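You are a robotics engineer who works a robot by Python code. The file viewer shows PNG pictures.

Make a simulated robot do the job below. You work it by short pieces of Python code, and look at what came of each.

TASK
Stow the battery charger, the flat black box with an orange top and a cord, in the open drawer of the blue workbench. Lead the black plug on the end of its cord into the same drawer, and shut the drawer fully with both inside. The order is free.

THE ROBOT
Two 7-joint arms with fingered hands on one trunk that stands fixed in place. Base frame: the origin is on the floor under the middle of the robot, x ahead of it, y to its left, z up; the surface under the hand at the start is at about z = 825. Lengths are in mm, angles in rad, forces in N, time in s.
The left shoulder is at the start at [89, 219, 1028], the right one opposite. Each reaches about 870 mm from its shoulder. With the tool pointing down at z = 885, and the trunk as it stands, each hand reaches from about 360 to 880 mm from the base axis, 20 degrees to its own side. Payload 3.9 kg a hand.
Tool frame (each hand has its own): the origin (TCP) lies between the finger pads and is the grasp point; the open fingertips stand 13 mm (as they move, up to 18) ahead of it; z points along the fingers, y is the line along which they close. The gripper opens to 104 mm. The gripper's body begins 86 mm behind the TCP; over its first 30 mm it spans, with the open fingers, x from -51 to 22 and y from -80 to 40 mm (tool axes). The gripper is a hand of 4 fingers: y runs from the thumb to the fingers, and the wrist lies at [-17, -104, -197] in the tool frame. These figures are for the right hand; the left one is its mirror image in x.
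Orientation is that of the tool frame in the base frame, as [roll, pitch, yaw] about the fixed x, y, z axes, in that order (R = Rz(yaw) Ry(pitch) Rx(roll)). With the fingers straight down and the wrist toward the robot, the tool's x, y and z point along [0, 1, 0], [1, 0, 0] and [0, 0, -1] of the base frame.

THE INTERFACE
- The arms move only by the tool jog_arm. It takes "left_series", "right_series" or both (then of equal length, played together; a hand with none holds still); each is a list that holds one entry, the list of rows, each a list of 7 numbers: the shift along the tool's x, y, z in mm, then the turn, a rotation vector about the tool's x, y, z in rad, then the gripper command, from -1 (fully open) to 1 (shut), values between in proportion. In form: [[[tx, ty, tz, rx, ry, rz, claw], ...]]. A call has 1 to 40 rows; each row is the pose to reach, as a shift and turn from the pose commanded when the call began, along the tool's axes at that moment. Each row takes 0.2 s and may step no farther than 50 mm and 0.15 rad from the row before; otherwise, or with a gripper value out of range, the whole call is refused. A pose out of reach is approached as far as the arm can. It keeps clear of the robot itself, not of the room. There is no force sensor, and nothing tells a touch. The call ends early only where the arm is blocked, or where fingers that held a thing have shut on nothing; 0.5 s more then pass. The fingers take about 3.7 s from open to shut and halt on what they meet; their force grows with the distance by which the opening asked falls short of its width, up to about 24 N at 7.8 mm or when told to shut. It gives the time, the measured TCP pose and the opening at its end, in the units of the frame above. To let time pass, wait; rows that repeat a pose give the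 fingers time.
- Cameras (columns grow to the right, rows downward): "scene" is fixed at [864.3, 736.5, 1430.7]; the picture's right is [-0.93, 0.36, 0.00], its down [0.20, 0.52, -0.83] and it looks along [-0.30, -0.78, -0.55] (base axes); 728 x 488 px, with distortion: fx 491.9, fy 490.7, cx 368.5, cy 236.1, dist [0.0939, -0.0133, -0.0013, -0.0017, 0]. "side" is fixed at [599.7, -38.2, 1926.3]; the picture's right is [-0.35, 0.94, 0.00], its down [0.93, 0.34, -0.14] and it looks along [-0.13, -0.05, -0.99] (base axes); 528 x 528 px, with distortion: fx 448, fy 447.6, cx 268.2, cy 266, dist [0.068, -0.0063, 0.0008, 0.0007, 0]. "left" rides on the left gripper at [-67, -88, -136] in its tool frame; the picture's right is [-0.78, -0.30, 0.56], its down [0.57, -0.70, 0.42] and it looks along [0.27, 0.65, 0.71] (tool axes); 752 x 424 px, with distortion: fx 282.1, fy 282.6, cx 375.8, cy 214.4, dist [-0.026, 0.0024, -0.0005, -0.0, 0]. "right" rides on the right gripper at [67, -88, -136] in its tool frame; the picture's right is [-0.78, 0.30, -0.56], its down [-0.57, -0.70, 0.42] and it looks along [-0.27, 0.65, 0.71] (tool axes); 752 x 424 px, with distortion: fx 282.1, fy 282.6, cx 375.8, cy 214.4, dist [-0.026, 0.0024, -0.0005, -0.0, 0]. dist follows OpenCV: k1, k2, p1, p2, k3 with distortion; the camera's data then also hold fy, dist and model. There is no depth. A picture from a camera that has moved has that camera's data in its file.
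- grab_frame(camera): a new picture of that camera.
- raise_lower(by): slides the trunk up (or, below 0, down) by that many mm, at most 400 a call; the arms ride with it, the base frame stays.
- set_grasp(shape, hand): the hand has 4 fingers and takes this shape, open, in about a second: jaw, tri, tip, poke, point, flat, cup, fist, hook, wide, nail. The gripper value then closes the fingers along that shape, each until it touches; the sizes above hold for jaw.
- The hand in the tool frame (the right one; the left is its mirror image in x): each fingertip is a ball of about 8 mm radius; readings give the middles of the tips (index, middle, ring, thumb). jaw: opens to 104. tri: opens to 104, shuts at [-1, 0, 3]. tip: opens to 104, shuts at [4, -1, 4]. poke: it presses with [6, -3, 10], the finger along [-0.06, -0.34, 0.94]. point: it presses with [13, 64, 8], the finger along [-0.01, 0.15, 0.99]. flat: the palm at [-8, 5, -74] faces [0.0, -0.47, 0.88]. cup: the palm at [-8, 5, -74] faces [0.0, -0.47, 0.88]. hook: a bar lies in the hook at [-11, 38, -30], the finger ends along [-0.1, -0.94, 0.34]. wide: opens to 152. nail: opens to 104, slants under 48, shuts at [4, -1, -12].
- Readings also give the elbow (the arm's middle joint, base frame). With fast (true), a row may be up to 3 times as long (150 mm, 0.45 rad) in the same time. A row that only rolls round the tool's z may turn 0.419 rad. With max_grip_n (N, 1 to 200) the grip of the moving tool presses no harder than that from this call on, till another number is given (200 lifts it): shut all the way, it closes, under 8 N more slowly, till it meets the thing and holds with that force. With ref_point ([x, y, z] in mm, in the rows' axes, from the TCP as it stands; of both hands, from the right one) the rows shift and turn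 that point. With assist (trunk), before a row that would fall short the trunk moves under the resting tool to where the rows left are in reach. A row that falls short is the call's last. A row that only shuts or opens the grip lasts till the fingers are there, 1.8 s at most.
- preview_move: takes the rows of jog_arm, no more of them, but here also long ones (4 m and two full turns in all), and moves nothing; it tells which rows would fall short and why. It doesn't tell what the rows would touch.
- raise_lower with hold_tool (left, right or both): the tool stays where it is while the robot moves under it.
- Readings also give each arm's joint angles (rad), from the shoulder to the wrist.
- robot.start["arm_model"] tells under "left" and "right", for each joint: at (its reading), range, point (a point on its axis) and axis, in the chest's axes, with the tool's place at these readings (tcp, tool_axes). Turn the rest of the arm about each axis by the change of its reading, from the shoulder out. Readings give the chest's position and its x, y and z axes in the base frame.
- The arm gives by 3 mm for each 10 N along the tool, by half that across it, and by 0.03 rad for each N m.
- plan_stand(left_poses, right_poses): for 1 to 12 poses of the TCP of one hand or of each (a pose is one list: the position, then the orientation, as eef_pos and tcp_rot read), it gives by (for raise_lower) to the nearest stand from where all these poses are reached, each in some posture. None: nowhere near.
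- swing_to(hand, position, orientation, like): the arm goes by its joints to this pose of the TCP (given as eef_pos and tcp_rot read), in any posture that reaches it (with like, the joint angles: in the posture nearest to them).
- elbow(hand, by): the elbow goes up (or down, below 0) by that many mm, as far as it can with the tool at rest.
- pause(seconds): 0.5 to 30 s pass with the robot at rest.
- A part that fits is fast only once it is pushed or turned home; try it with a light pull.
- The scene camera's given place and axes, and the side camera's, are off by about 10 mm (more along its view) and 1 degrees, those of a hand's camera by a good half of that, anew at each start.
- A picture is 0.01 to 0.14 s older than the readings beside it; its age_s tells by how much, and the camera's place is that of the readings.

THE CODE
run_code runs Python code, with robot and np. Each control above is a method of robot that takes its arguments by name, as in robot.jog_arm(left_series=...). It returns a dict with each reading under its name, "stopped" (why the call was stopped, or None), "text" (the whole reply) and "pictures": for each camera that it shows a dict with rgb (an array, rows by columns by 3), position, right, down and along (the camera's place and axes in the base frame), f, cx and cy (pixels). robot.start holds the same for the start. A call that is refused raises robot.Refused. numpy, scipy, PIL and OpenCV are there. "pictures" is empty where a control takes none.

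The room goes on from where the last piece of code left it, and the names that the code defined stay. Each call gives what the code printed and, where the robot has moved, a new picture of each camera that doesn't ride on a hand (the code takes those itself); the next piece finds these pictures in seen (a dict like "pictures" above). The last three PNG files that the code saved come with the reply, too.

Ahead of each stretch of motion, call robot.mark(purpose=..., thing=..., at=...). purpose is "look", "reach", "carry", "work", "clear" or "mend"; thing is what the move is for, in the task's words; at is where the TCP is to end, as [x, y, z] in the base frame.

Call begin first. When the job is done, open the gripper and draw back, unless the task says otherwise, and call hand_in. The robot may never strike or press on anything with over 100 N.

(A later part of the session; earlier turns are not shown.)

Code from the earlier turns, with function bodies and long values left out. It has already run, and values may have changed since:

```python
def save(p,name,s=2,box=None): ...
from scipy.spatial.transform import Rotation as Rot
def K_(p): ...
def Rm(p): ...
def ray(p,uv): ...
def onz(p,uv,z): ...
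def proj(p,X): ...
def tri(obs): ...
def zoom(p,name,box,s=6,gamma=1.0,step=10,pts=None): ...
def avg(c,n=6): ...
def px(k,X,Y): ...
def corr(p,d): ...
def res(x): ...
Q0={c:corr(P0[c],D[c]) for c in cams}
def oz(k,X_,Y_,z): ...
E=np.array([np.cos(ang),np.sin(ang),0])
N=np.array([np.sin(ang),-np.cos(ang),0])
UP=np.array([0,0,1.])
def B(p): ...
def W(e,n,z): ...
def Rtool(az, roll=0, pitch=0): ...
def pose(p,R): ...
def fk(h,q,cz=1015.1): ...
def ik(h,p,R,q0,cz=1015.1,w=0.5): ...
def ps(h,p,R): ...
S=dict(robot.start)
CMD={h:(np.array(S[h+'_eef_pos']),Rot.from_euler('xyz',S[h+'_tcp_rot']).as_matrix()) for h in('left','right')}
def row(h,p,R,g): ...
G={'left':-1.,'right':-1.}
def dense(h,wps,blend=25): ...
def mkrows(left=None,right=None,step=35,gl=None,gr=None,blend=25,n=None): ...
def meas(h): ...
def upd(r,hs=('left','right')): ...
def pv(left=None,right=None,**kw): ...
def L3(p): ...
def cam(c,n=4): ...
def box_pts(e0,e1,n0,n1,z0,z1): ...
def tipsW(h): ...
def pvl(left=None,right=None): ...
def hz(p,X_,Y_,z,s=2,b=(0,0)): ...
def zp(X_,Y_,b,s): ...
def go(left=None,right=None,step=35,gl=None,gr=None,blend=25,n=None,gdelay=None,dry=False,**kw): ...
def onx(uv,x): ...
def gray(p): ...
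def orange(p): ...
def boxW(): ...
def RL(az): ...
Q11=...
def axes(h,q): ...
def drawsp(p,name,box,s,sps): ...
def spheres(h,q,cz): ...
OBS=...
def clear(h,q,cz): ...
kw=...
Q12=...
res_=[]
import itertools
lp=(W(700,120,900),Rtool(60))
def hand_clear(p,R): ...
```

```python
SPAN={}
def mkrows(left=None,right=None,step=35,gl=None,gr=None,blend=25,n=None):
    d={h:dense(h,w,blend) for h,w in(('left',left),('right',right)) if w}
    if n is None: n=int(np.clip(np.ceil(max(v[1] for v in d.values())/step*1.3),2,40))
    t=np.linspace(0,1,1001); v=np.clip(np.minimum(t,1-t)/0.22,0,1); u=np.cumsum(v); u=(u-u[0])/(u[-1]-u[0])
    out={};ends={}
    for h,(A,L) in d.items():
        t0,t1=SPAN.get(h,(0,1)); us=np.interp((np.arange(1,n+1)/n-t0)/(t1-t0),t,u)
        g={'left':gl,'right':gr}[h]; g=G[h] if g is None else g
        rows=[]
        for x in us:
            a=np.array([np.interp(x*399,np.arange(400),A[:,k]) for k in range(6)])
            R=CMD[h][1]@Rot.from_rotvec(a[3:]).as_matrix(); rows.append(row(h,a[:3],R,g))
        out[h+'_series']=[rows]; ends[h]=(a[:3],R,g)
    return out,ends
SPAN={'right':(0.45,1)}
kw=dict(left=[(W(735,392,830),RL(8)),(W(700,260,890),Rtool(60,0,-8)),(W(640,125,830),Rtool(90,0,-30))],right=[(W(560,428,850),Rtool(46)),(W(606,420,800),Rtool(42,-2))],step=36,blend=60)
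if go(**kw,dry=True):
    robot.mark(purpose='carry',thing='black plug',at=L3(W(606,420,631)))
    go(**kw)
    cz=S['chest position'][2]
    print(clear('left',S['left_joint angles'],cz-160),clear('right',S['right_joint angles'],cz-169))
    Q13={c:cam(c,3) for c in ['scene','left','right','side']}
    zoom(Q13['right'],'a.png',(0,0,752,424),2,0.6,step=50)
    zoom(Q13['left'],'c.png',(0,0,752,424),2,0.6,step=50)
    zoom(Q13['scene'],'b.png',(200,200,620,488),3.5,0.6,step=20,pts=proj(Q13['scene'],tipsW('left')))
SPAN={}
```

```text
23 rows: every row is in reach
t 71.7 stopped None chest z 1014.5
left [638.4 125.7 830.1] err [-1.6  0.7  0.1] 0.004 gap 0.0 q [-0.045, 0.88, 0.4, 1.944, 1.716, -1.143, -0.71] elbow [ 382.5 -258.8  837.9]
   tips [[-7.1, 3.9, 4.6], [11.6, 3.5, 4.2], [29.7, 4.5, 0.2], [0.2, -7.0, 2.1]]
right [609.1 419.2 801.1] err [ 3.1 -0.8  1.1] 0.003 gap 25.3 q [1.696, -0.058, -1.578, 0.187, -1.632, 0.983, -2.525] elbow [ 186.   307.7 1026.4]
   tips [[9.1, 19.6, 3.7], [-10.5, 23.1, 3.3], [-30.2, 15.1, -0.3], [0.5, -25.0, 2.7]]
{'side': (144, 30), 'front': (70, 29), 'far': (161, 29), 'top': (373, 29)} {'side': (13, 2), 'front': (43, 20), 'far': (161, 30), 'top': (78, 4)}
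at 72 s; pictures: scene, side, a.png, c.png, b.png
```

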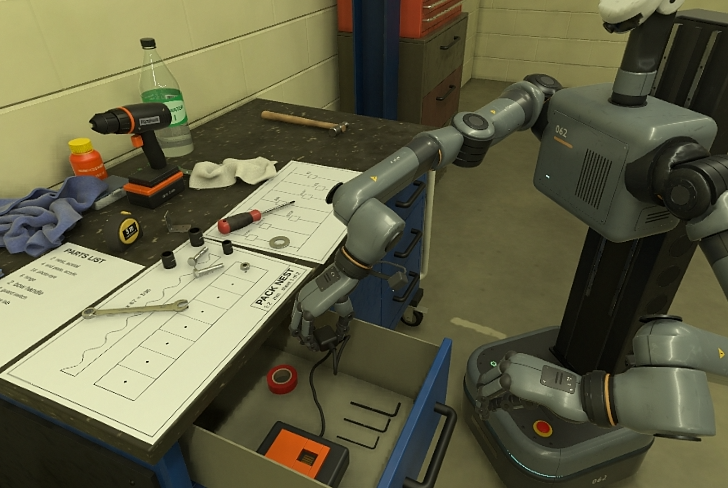

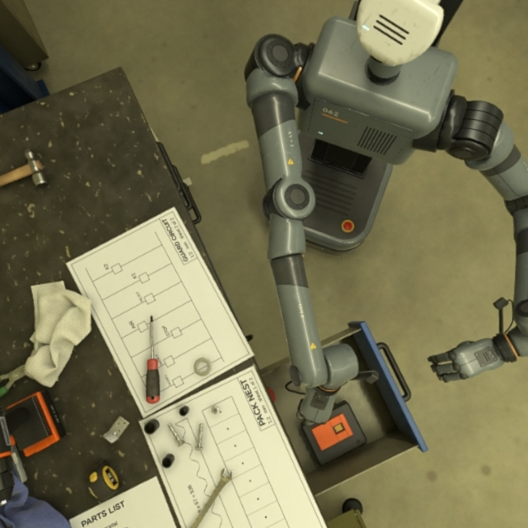

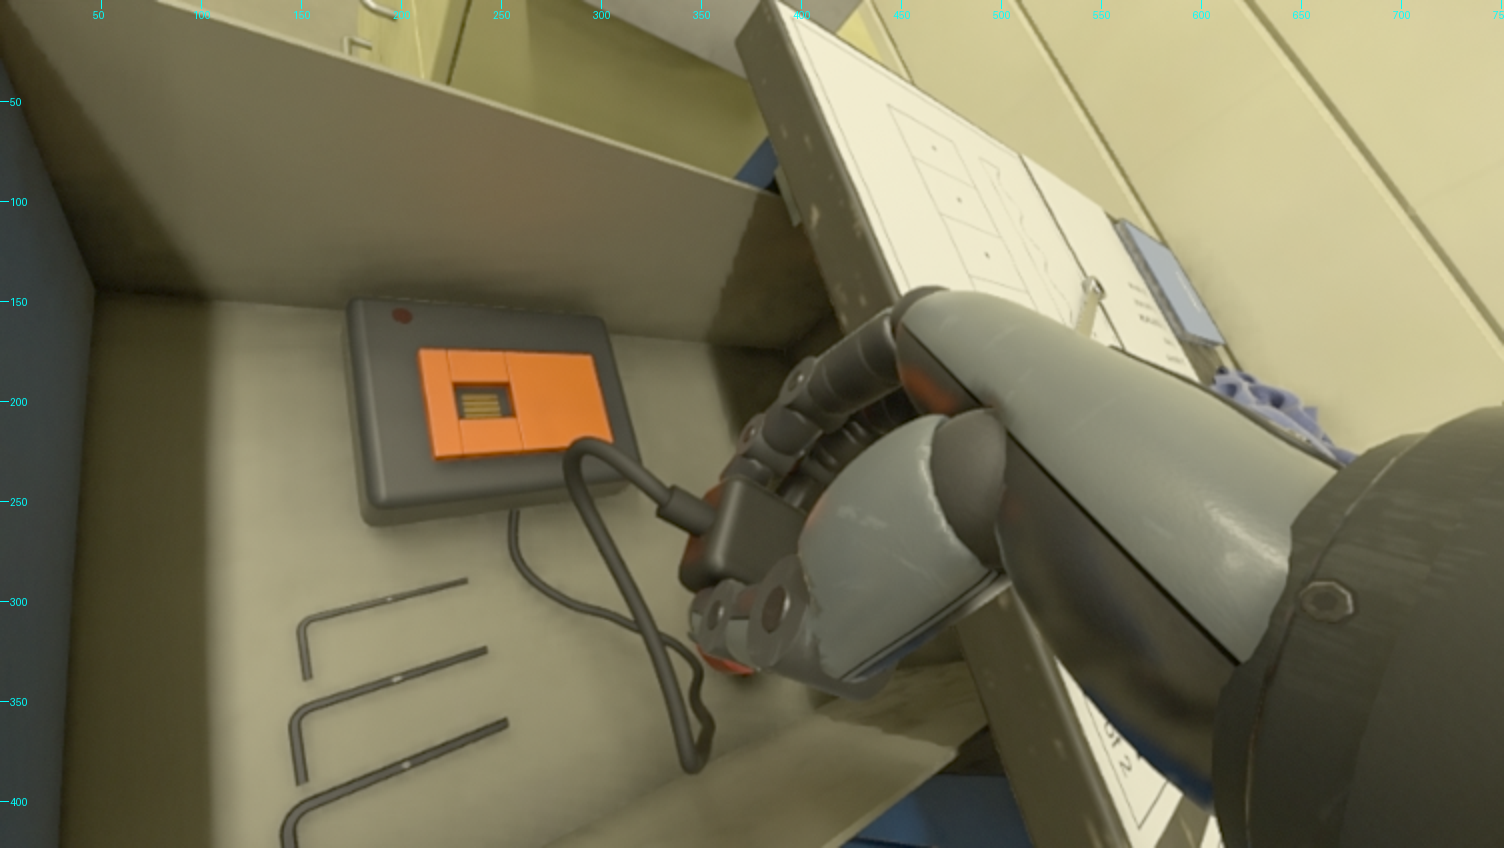

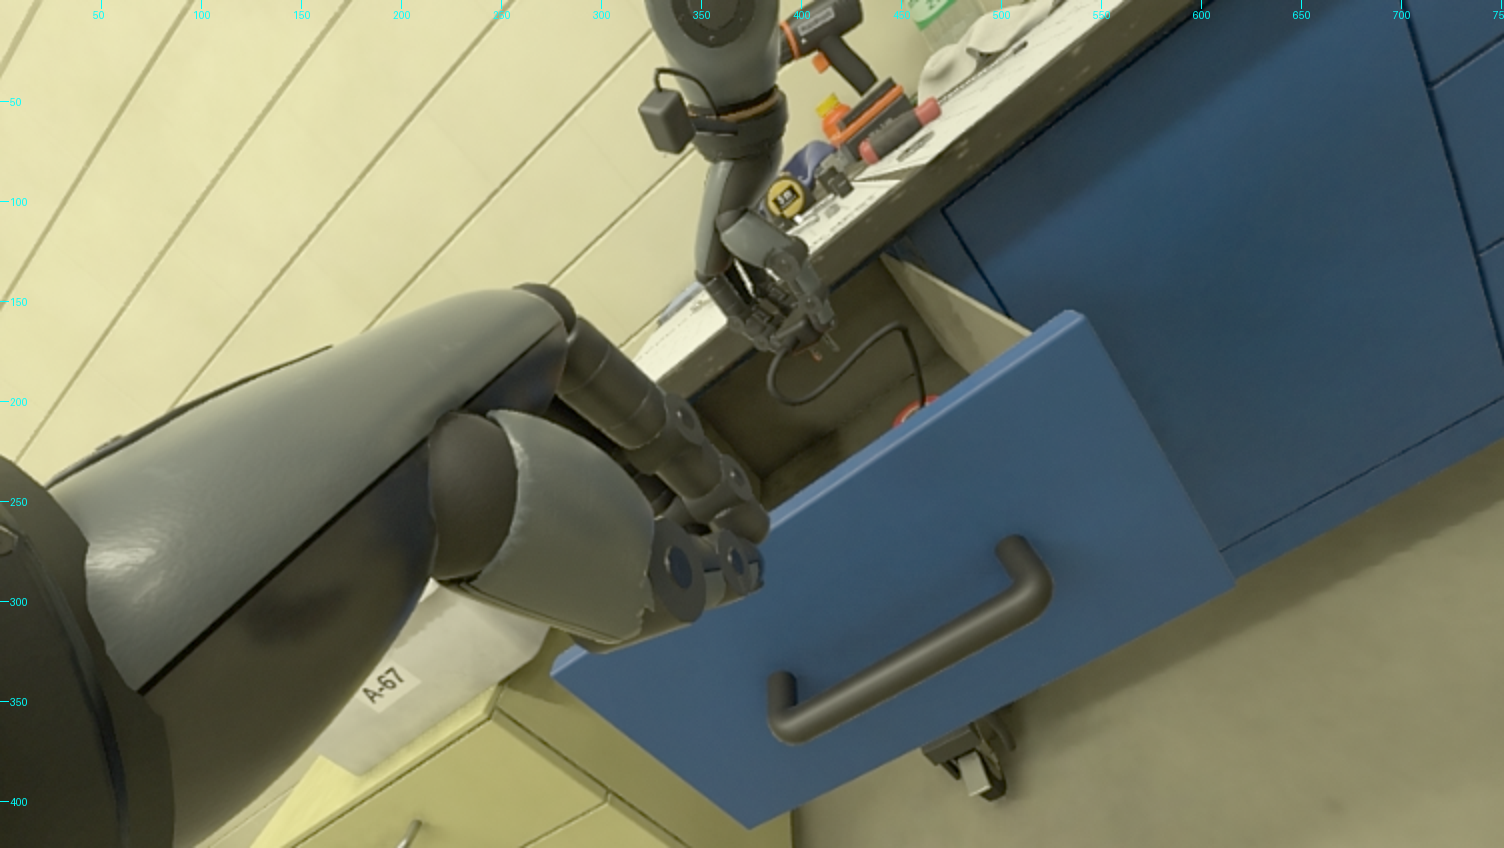

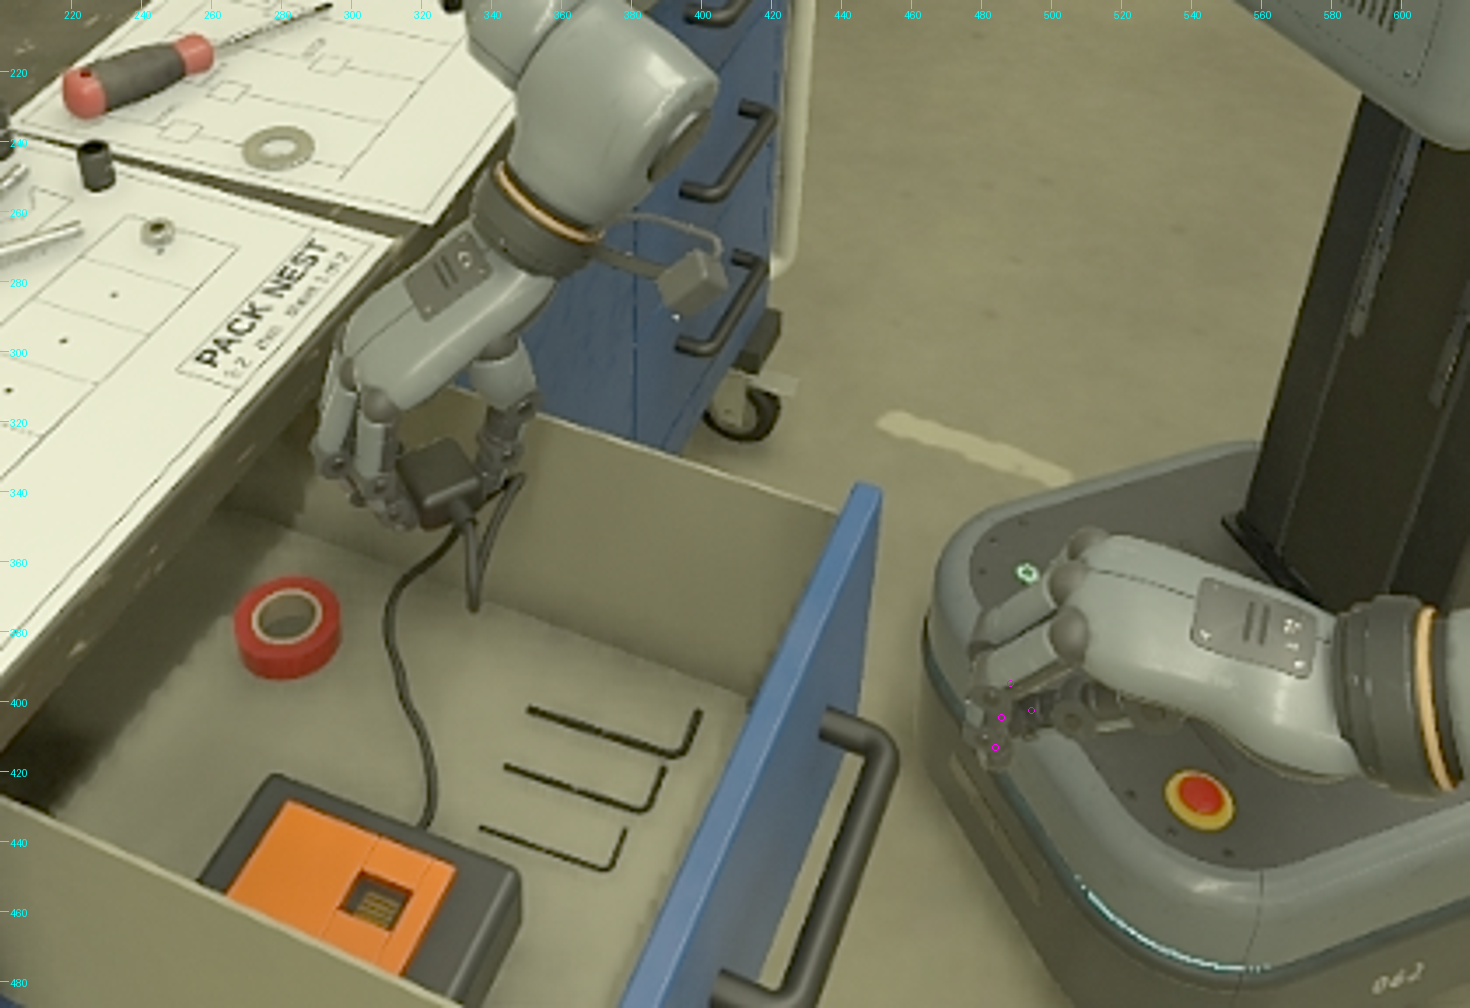

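```python
for a,b,c_ in [((520,478),(903,325),(695,768))]:
    t=tri([(Q13['scene'],zp(*a,(200,200),3.5)),(Q13['left'],zp(*b,(0,0),2)),(Q13['right'],zp(*c_,(0,0),2))]); print('cord bend',B(t[0]),t[1])
wall=[hz(Q13['right'],*v,763) for v in [(835,846),(985,735)]]; print('wall',wall)
print('k',[hz(Q13['right'],*v,599) for v in [(508,722),(487,649),(467,580)]])
if max(w[0] for w in wall)<514:
    r=robot.raise_lower(by=-130)
    for h in CMD: CMD[h]=(CMD[h][0]-130*UP,CMD[h][1])
    upd(r)
    cz=S['chest position'][2]; print(clear('right',S['right_joint angles'],cz-40))
    Q14={c:cam(c,3) for c in ['scene','left','right','side']}
    zoom(Q14['right'],'a.png',(0,0,752,424),2,0.6,step=50)
    zoom(Q14['left'],'c.png',(0,0,752,424),2,0.6,step=50)
    zoom(Q14['scene'],'b.png',(200,240,520,488),4.5,0.6,step=20)
```

```text
cord bend [547.5 404.7 757.1] [1.0, 1.6, 0.6]
wall [array([506.9, 445.6, 763. ]), array([505. , 548.9, 763. ])]
k [array([571. , 392.3, 599. ]), array([609.2, 387.8, 599. ]), array([647.2, 383.1, 599. ])]
t 73.9 stopped None chest z 885.1
left [637.9 124.1 699.2] err [-2.1 -0.9 -0.8] 0.004 gap 0.0 q [-0.045, 0.88, 0.4, 1.941, 1.717, -1.143, -0.714] elbow [ 381.2 -261.4  710.5]
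   tips [[-7.1, 3.9, 4.6], [11.6, 3.5, 4.2], [29.7, 4.5, 0.2], [0.2, -7.0, 2.1]]
right [607.9 419.  671.4] err [ 1.9 -1.   1.4] 0.003 gap 25.3 q [1.681, -0.054, -1.447, 0.197, -1.77, 0.997, -2.52] elbow [185.4 308.  899.9]
   tips [[9.1, 19.6, 3.7], [-10.5, 23.1, 3.3], [-30.2, 15.1, -0.3], [0.5, -25.0, 2.7]]
{'side': (12, 2), 'front': (43, 20), 'far': (161, 30), 'top': (78, 4)}
at 74 s; pictures: scene, side, a.png, c.png, b.png
```

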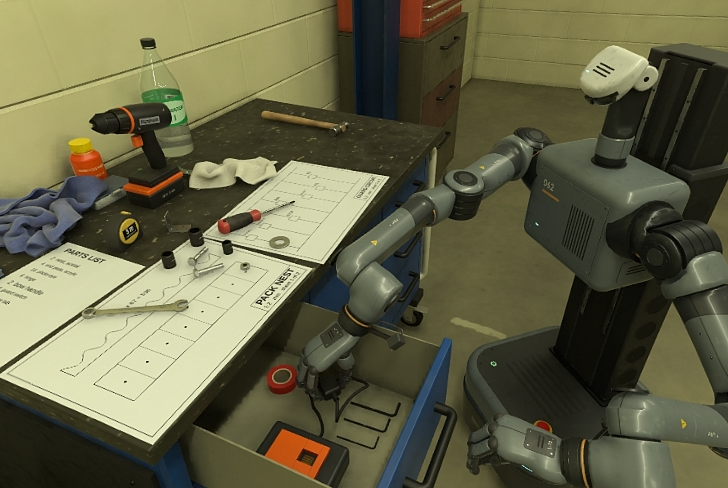

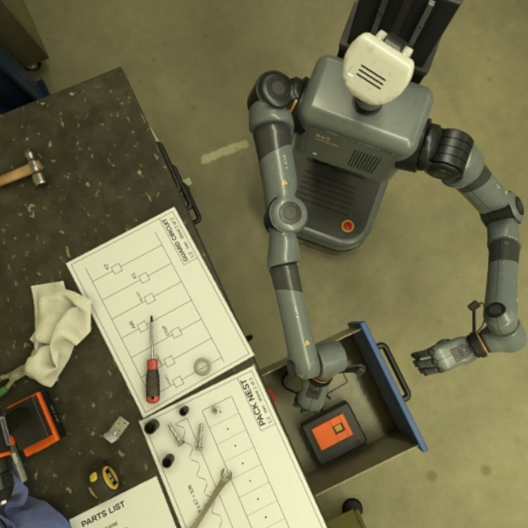

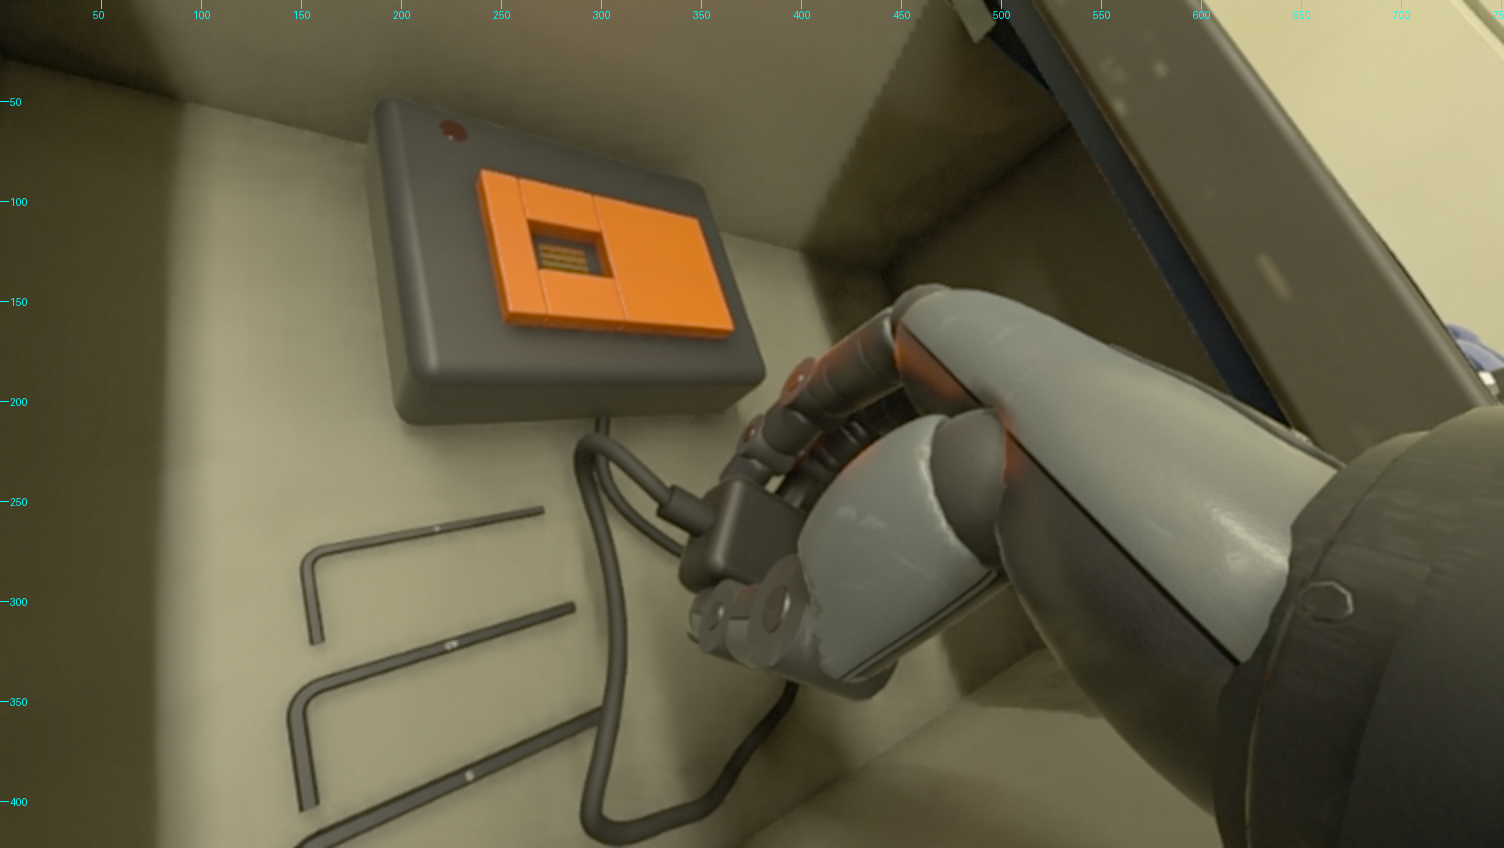

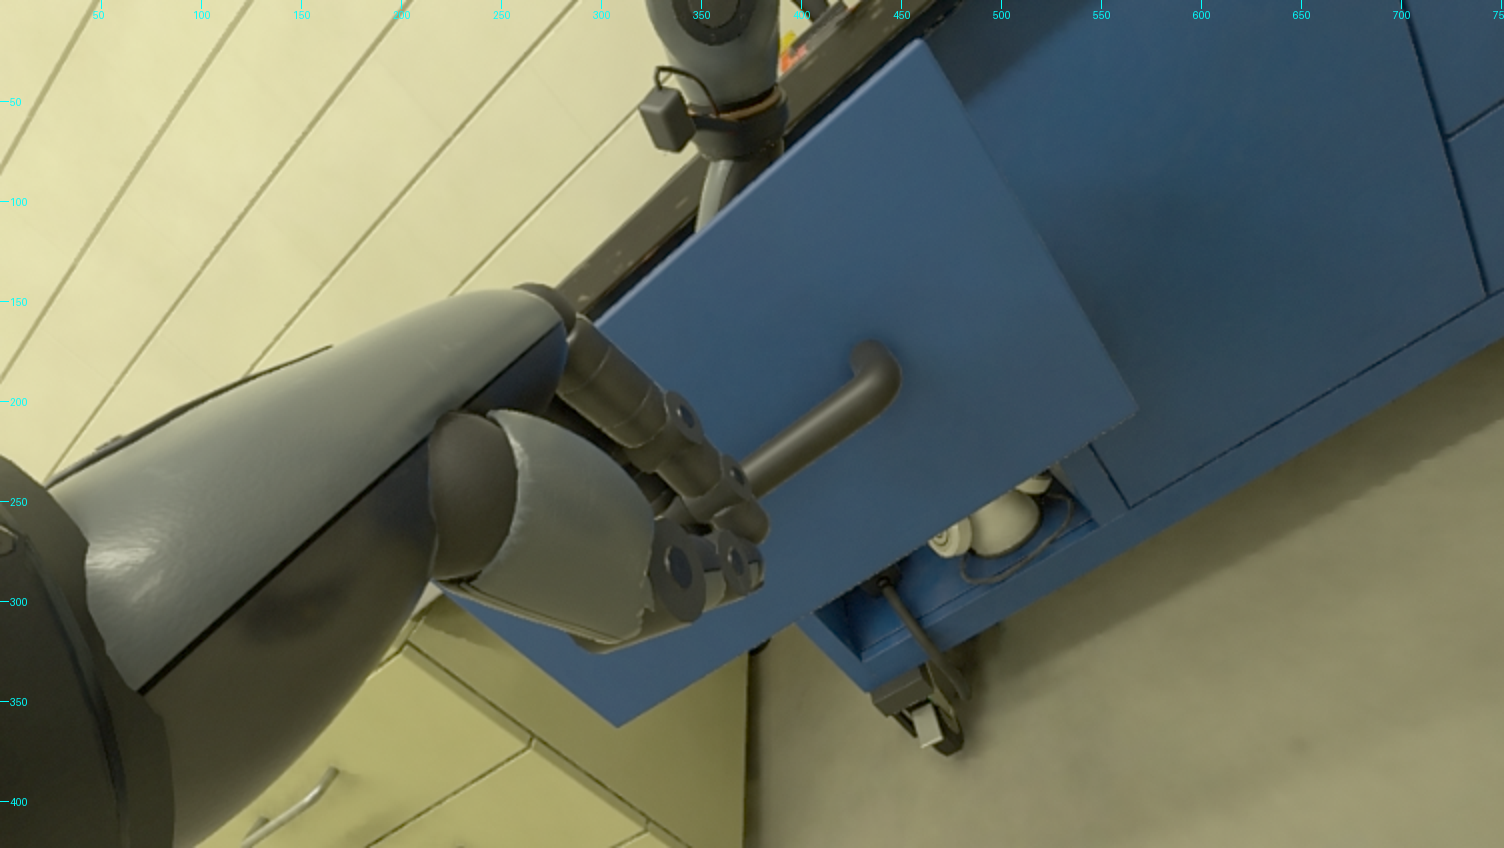

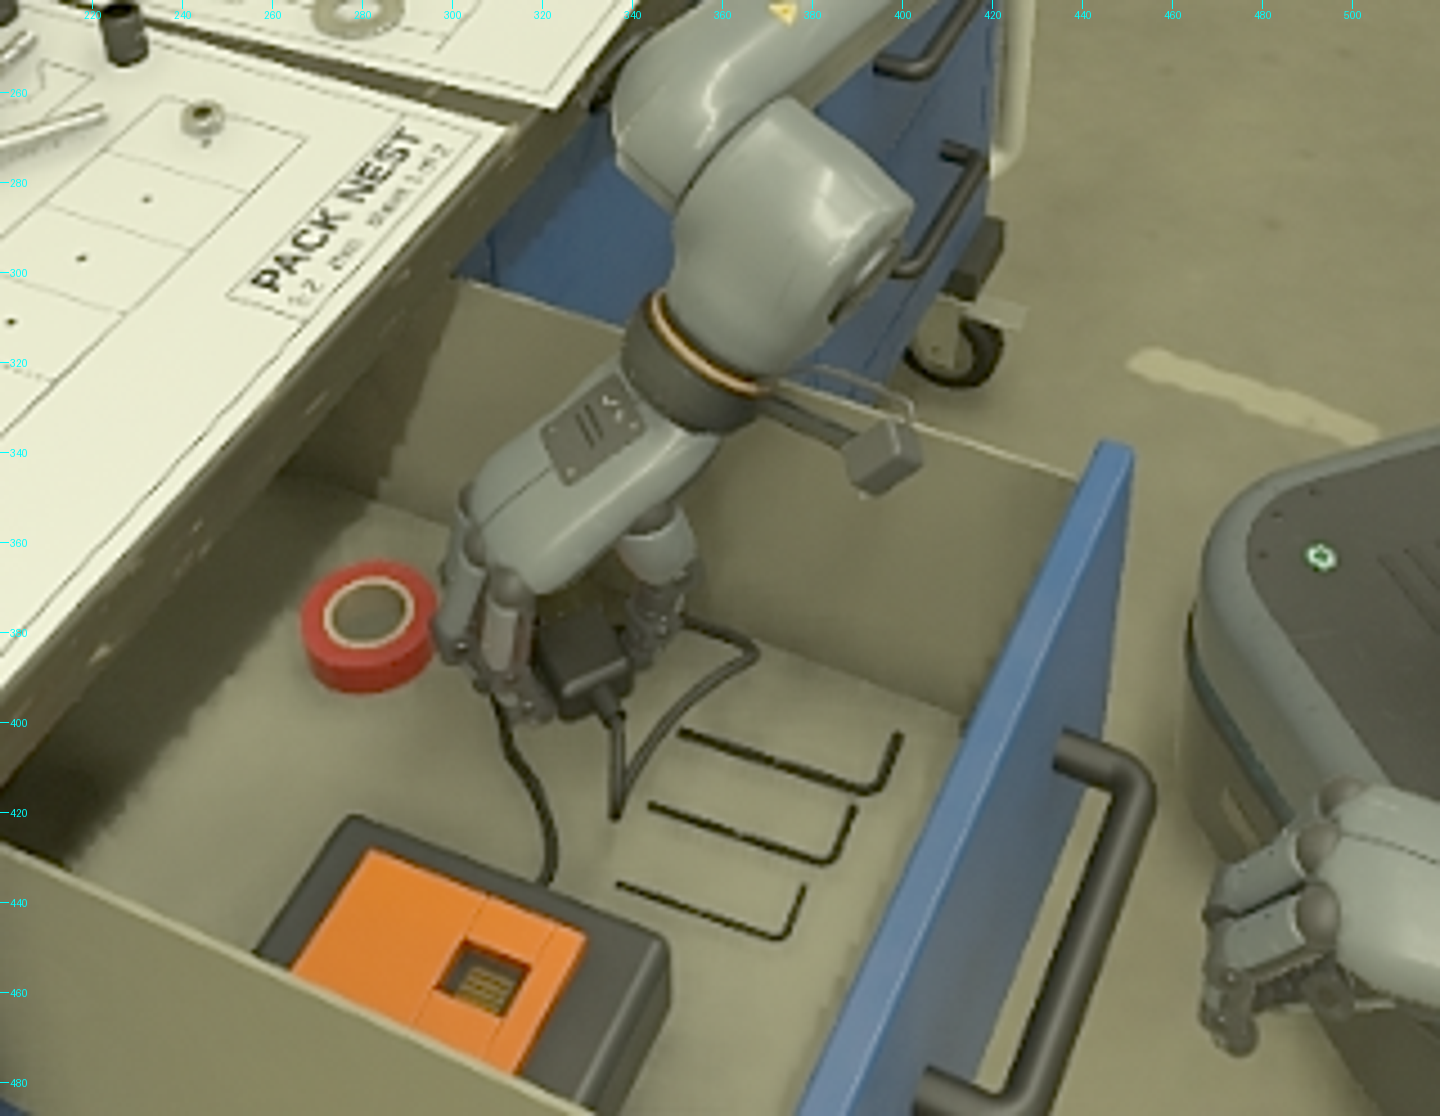

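```python
r=robot.raise_lower(by=-39)
for h in CMD: CMD[h]=(CMD[h][0]-39*UP,CMD[h][1])
upd(r)
p,R=meas('right')
if r['stopped'] is None and p[2]<637:
    robot.mark(purpose='clear',thing='black plug',at=L3(W(330,380,900)))
    go(right=[CMD['right']],gr=0.25,n=1)
Q15={c:cam(c,2) for c in ['scene','left','right','side']}
zoom(Q15['right'],'a.png',(0,0,752,424),2,0.6,step=50)
zoom(Q15['scene'],'b.png',(200,240,520,488),4.5,0.6,step=20)
```

```text
t 75.0 stopped None chest z 846.6
left [637.4 124.1 660.9] err [-2.6 -0.9 -0.1] 0.004 gap 0.0 q [-0.045, 0.878, 0.4, 1.944, 1.714, -1.143, -0.71] elbow [ 383.5 -259.3  672.5]
   tips [[-7.1, 3.9, 4.6], [11.6, 3.5, 4.2], [29.7, 4.5, 0.2], [0.2, -7.0, 2.1]]
right [607.4 420.  631.9] err [1.4 0.  0.9] 0.003 gap 25.4 q [1.681, -0.049, -1.449, 0.206, -1.77, 0.997, -2.515] elbow [185.5 309.2 861.4]
   tips [[9.1, 19.6, 3.7], [-10.5, 23.1, 3.3], [-30.2, 15.1, -0.3], [-0.1, -25.8, 2.8]]
t 76.5 stopped None chest z 846.6
right [607.5 420.  631.8] err [1.5 0.  0.8] 0.003 gap 56.9 q [1.681, -0.047, -1.449, 0.209, -1.772, 0.997, -2.513] elbow [184.9 309.9 862.5]
   tips [[10.2, 36.5, 4.1], [-10.7, 36.0, 3.2], [-32.4, 35.6, 0.4], [-0.1, -38.9, 2.5]]
at 77 s; pictures: scene, side, a.png, b.png
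```

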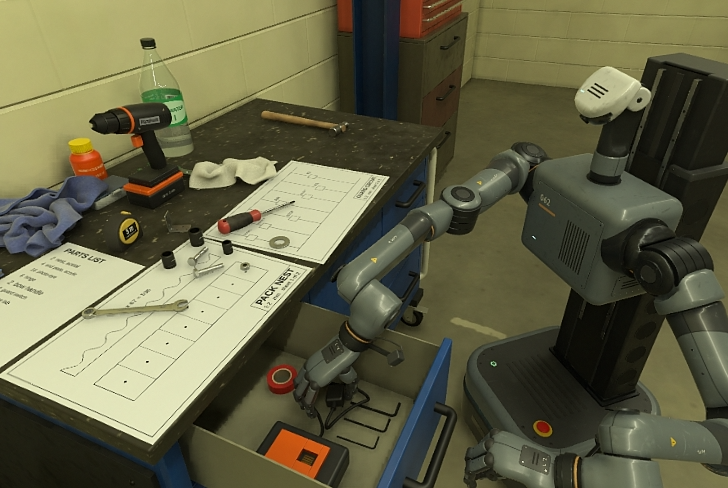

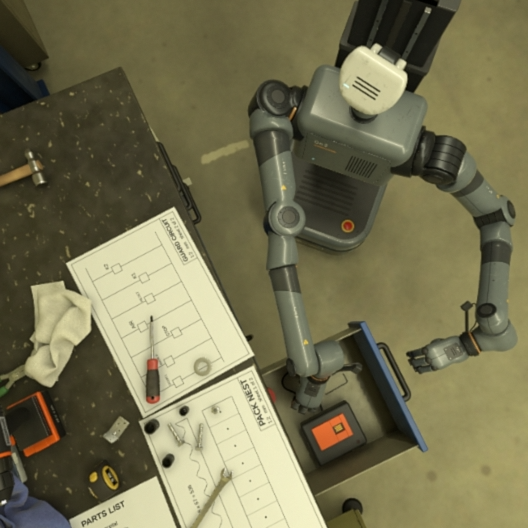

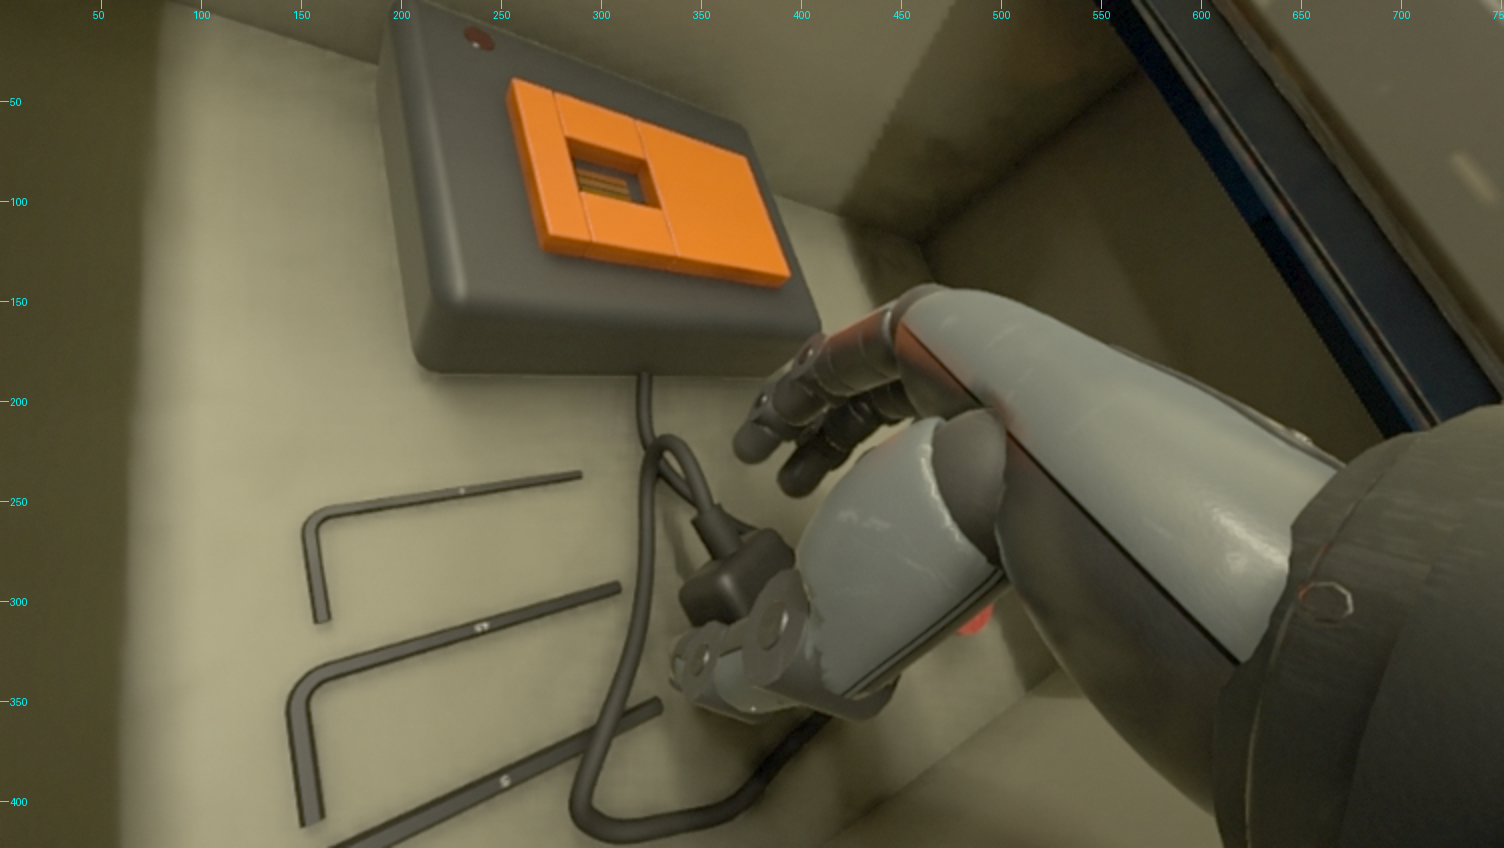

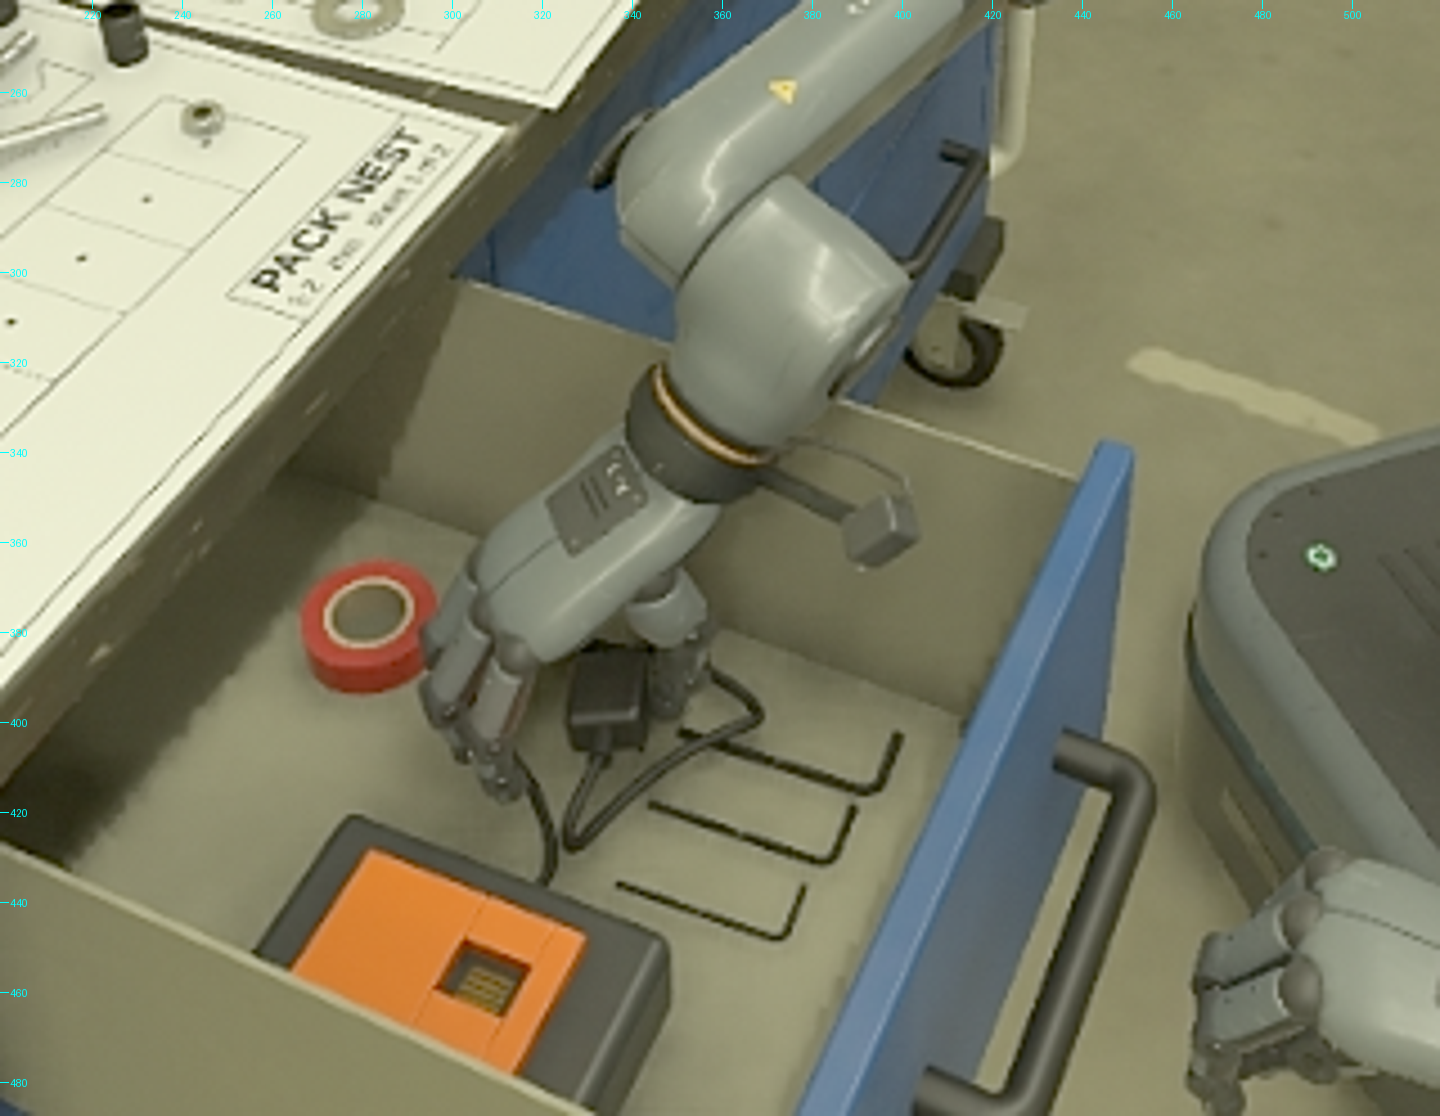

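```python
z2=lambda v:zp(*v,(0,0),2)
t=tri([(Q14['left'],z2((1130,507))),(Q0['left'],px('la',1186,576)[1]),(Q11['right'],z2((510,636))),(Q12['right'],z2((541,657)))]); print('door corner',B(t[0]),t[1])
def onplane(p,uv,ax,val):
    o,d=ray(p,uv); return B(o+d*(val-o@ax)/(d@ax))
eg=t[0]@E
print('door gap',onplane(Q13['left'],z2((943,209)),E,eg),onplane(Q0['scene'],px('sB',678,70)[1],E,eg))
for nm,a,b in [('panel tr',(1083,316),(921,39)),('panel br',(1237,583),(1138,409)),('panel bl',(749,829),(618,727)),('bar end',(1033,590),(880,380))]:
    t=tri([(Q13['left'],z2(a)),(Q14['left'],z2(b))]); print(nm,B(t[0]),t[1])
kw=dict(right=[(W(603,419,690),Rtool(42,-2)),(W(565,405,835),Rtool(45)),(W(390,345,890),Rtool(50))],step=36,blend=50,gr=-0.37,gdelay={'right':5})
if go(**kw,dry=True):
    robot.mark(purpose='clear',thing='black plug',at=L3(W(390,345,890)))
    go(**kw)
    Q16={c:cam(c,3) for c in ['scene','left','right','side']}
    zoom(Q16['right'],'a.png',(0,0,752,424),2,0.6,step=50)
    zoom(Q16['side'],'c.png',(240,300,480,510),5,0.6,step=20)
    zoom(Q16['scene'],'b.png',(380,380,560,488),8,0.6,step=20,pts=proj(Q16['scene'],tipsW('left')))
```

```text
door corner [451.9 548.3 233.8] [1.6, 3.1, 5.3, 3.2]
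door gap [451.9 533.6 780.9] [451.9 548.4 726. ]
panel tr [492.5 224.6 774. ] [0.4, 0.4]
panel br [492.2 224.9 588.2] [0.3, 0.3]
panel bl [831.  225.2 590.1] [0.4, 0.4]
bar end [577.5 191.2 689.1] [1.1, 1.1]
15 rows: every row is in reach
t 80.1 stopped None chest z 846.6
right [392.8 343.9 891.5] err [ 2.8 -1.1  1.5] 0.006 gap 103.7 q [2.054, 0.852, -1.318, 1.539, -1.613, 1.567, -1.93] elbow [  13.2  435.2 1033.5]
   tips [[12.5, 56.6, 4.3], [-10.6, 60.7, 4.0], [-34.7, 60.6, 1.5], [0.1, -59.6, 1.0]]
at 80 s; pictures: scene, side, a.png, c.png, b.png
```

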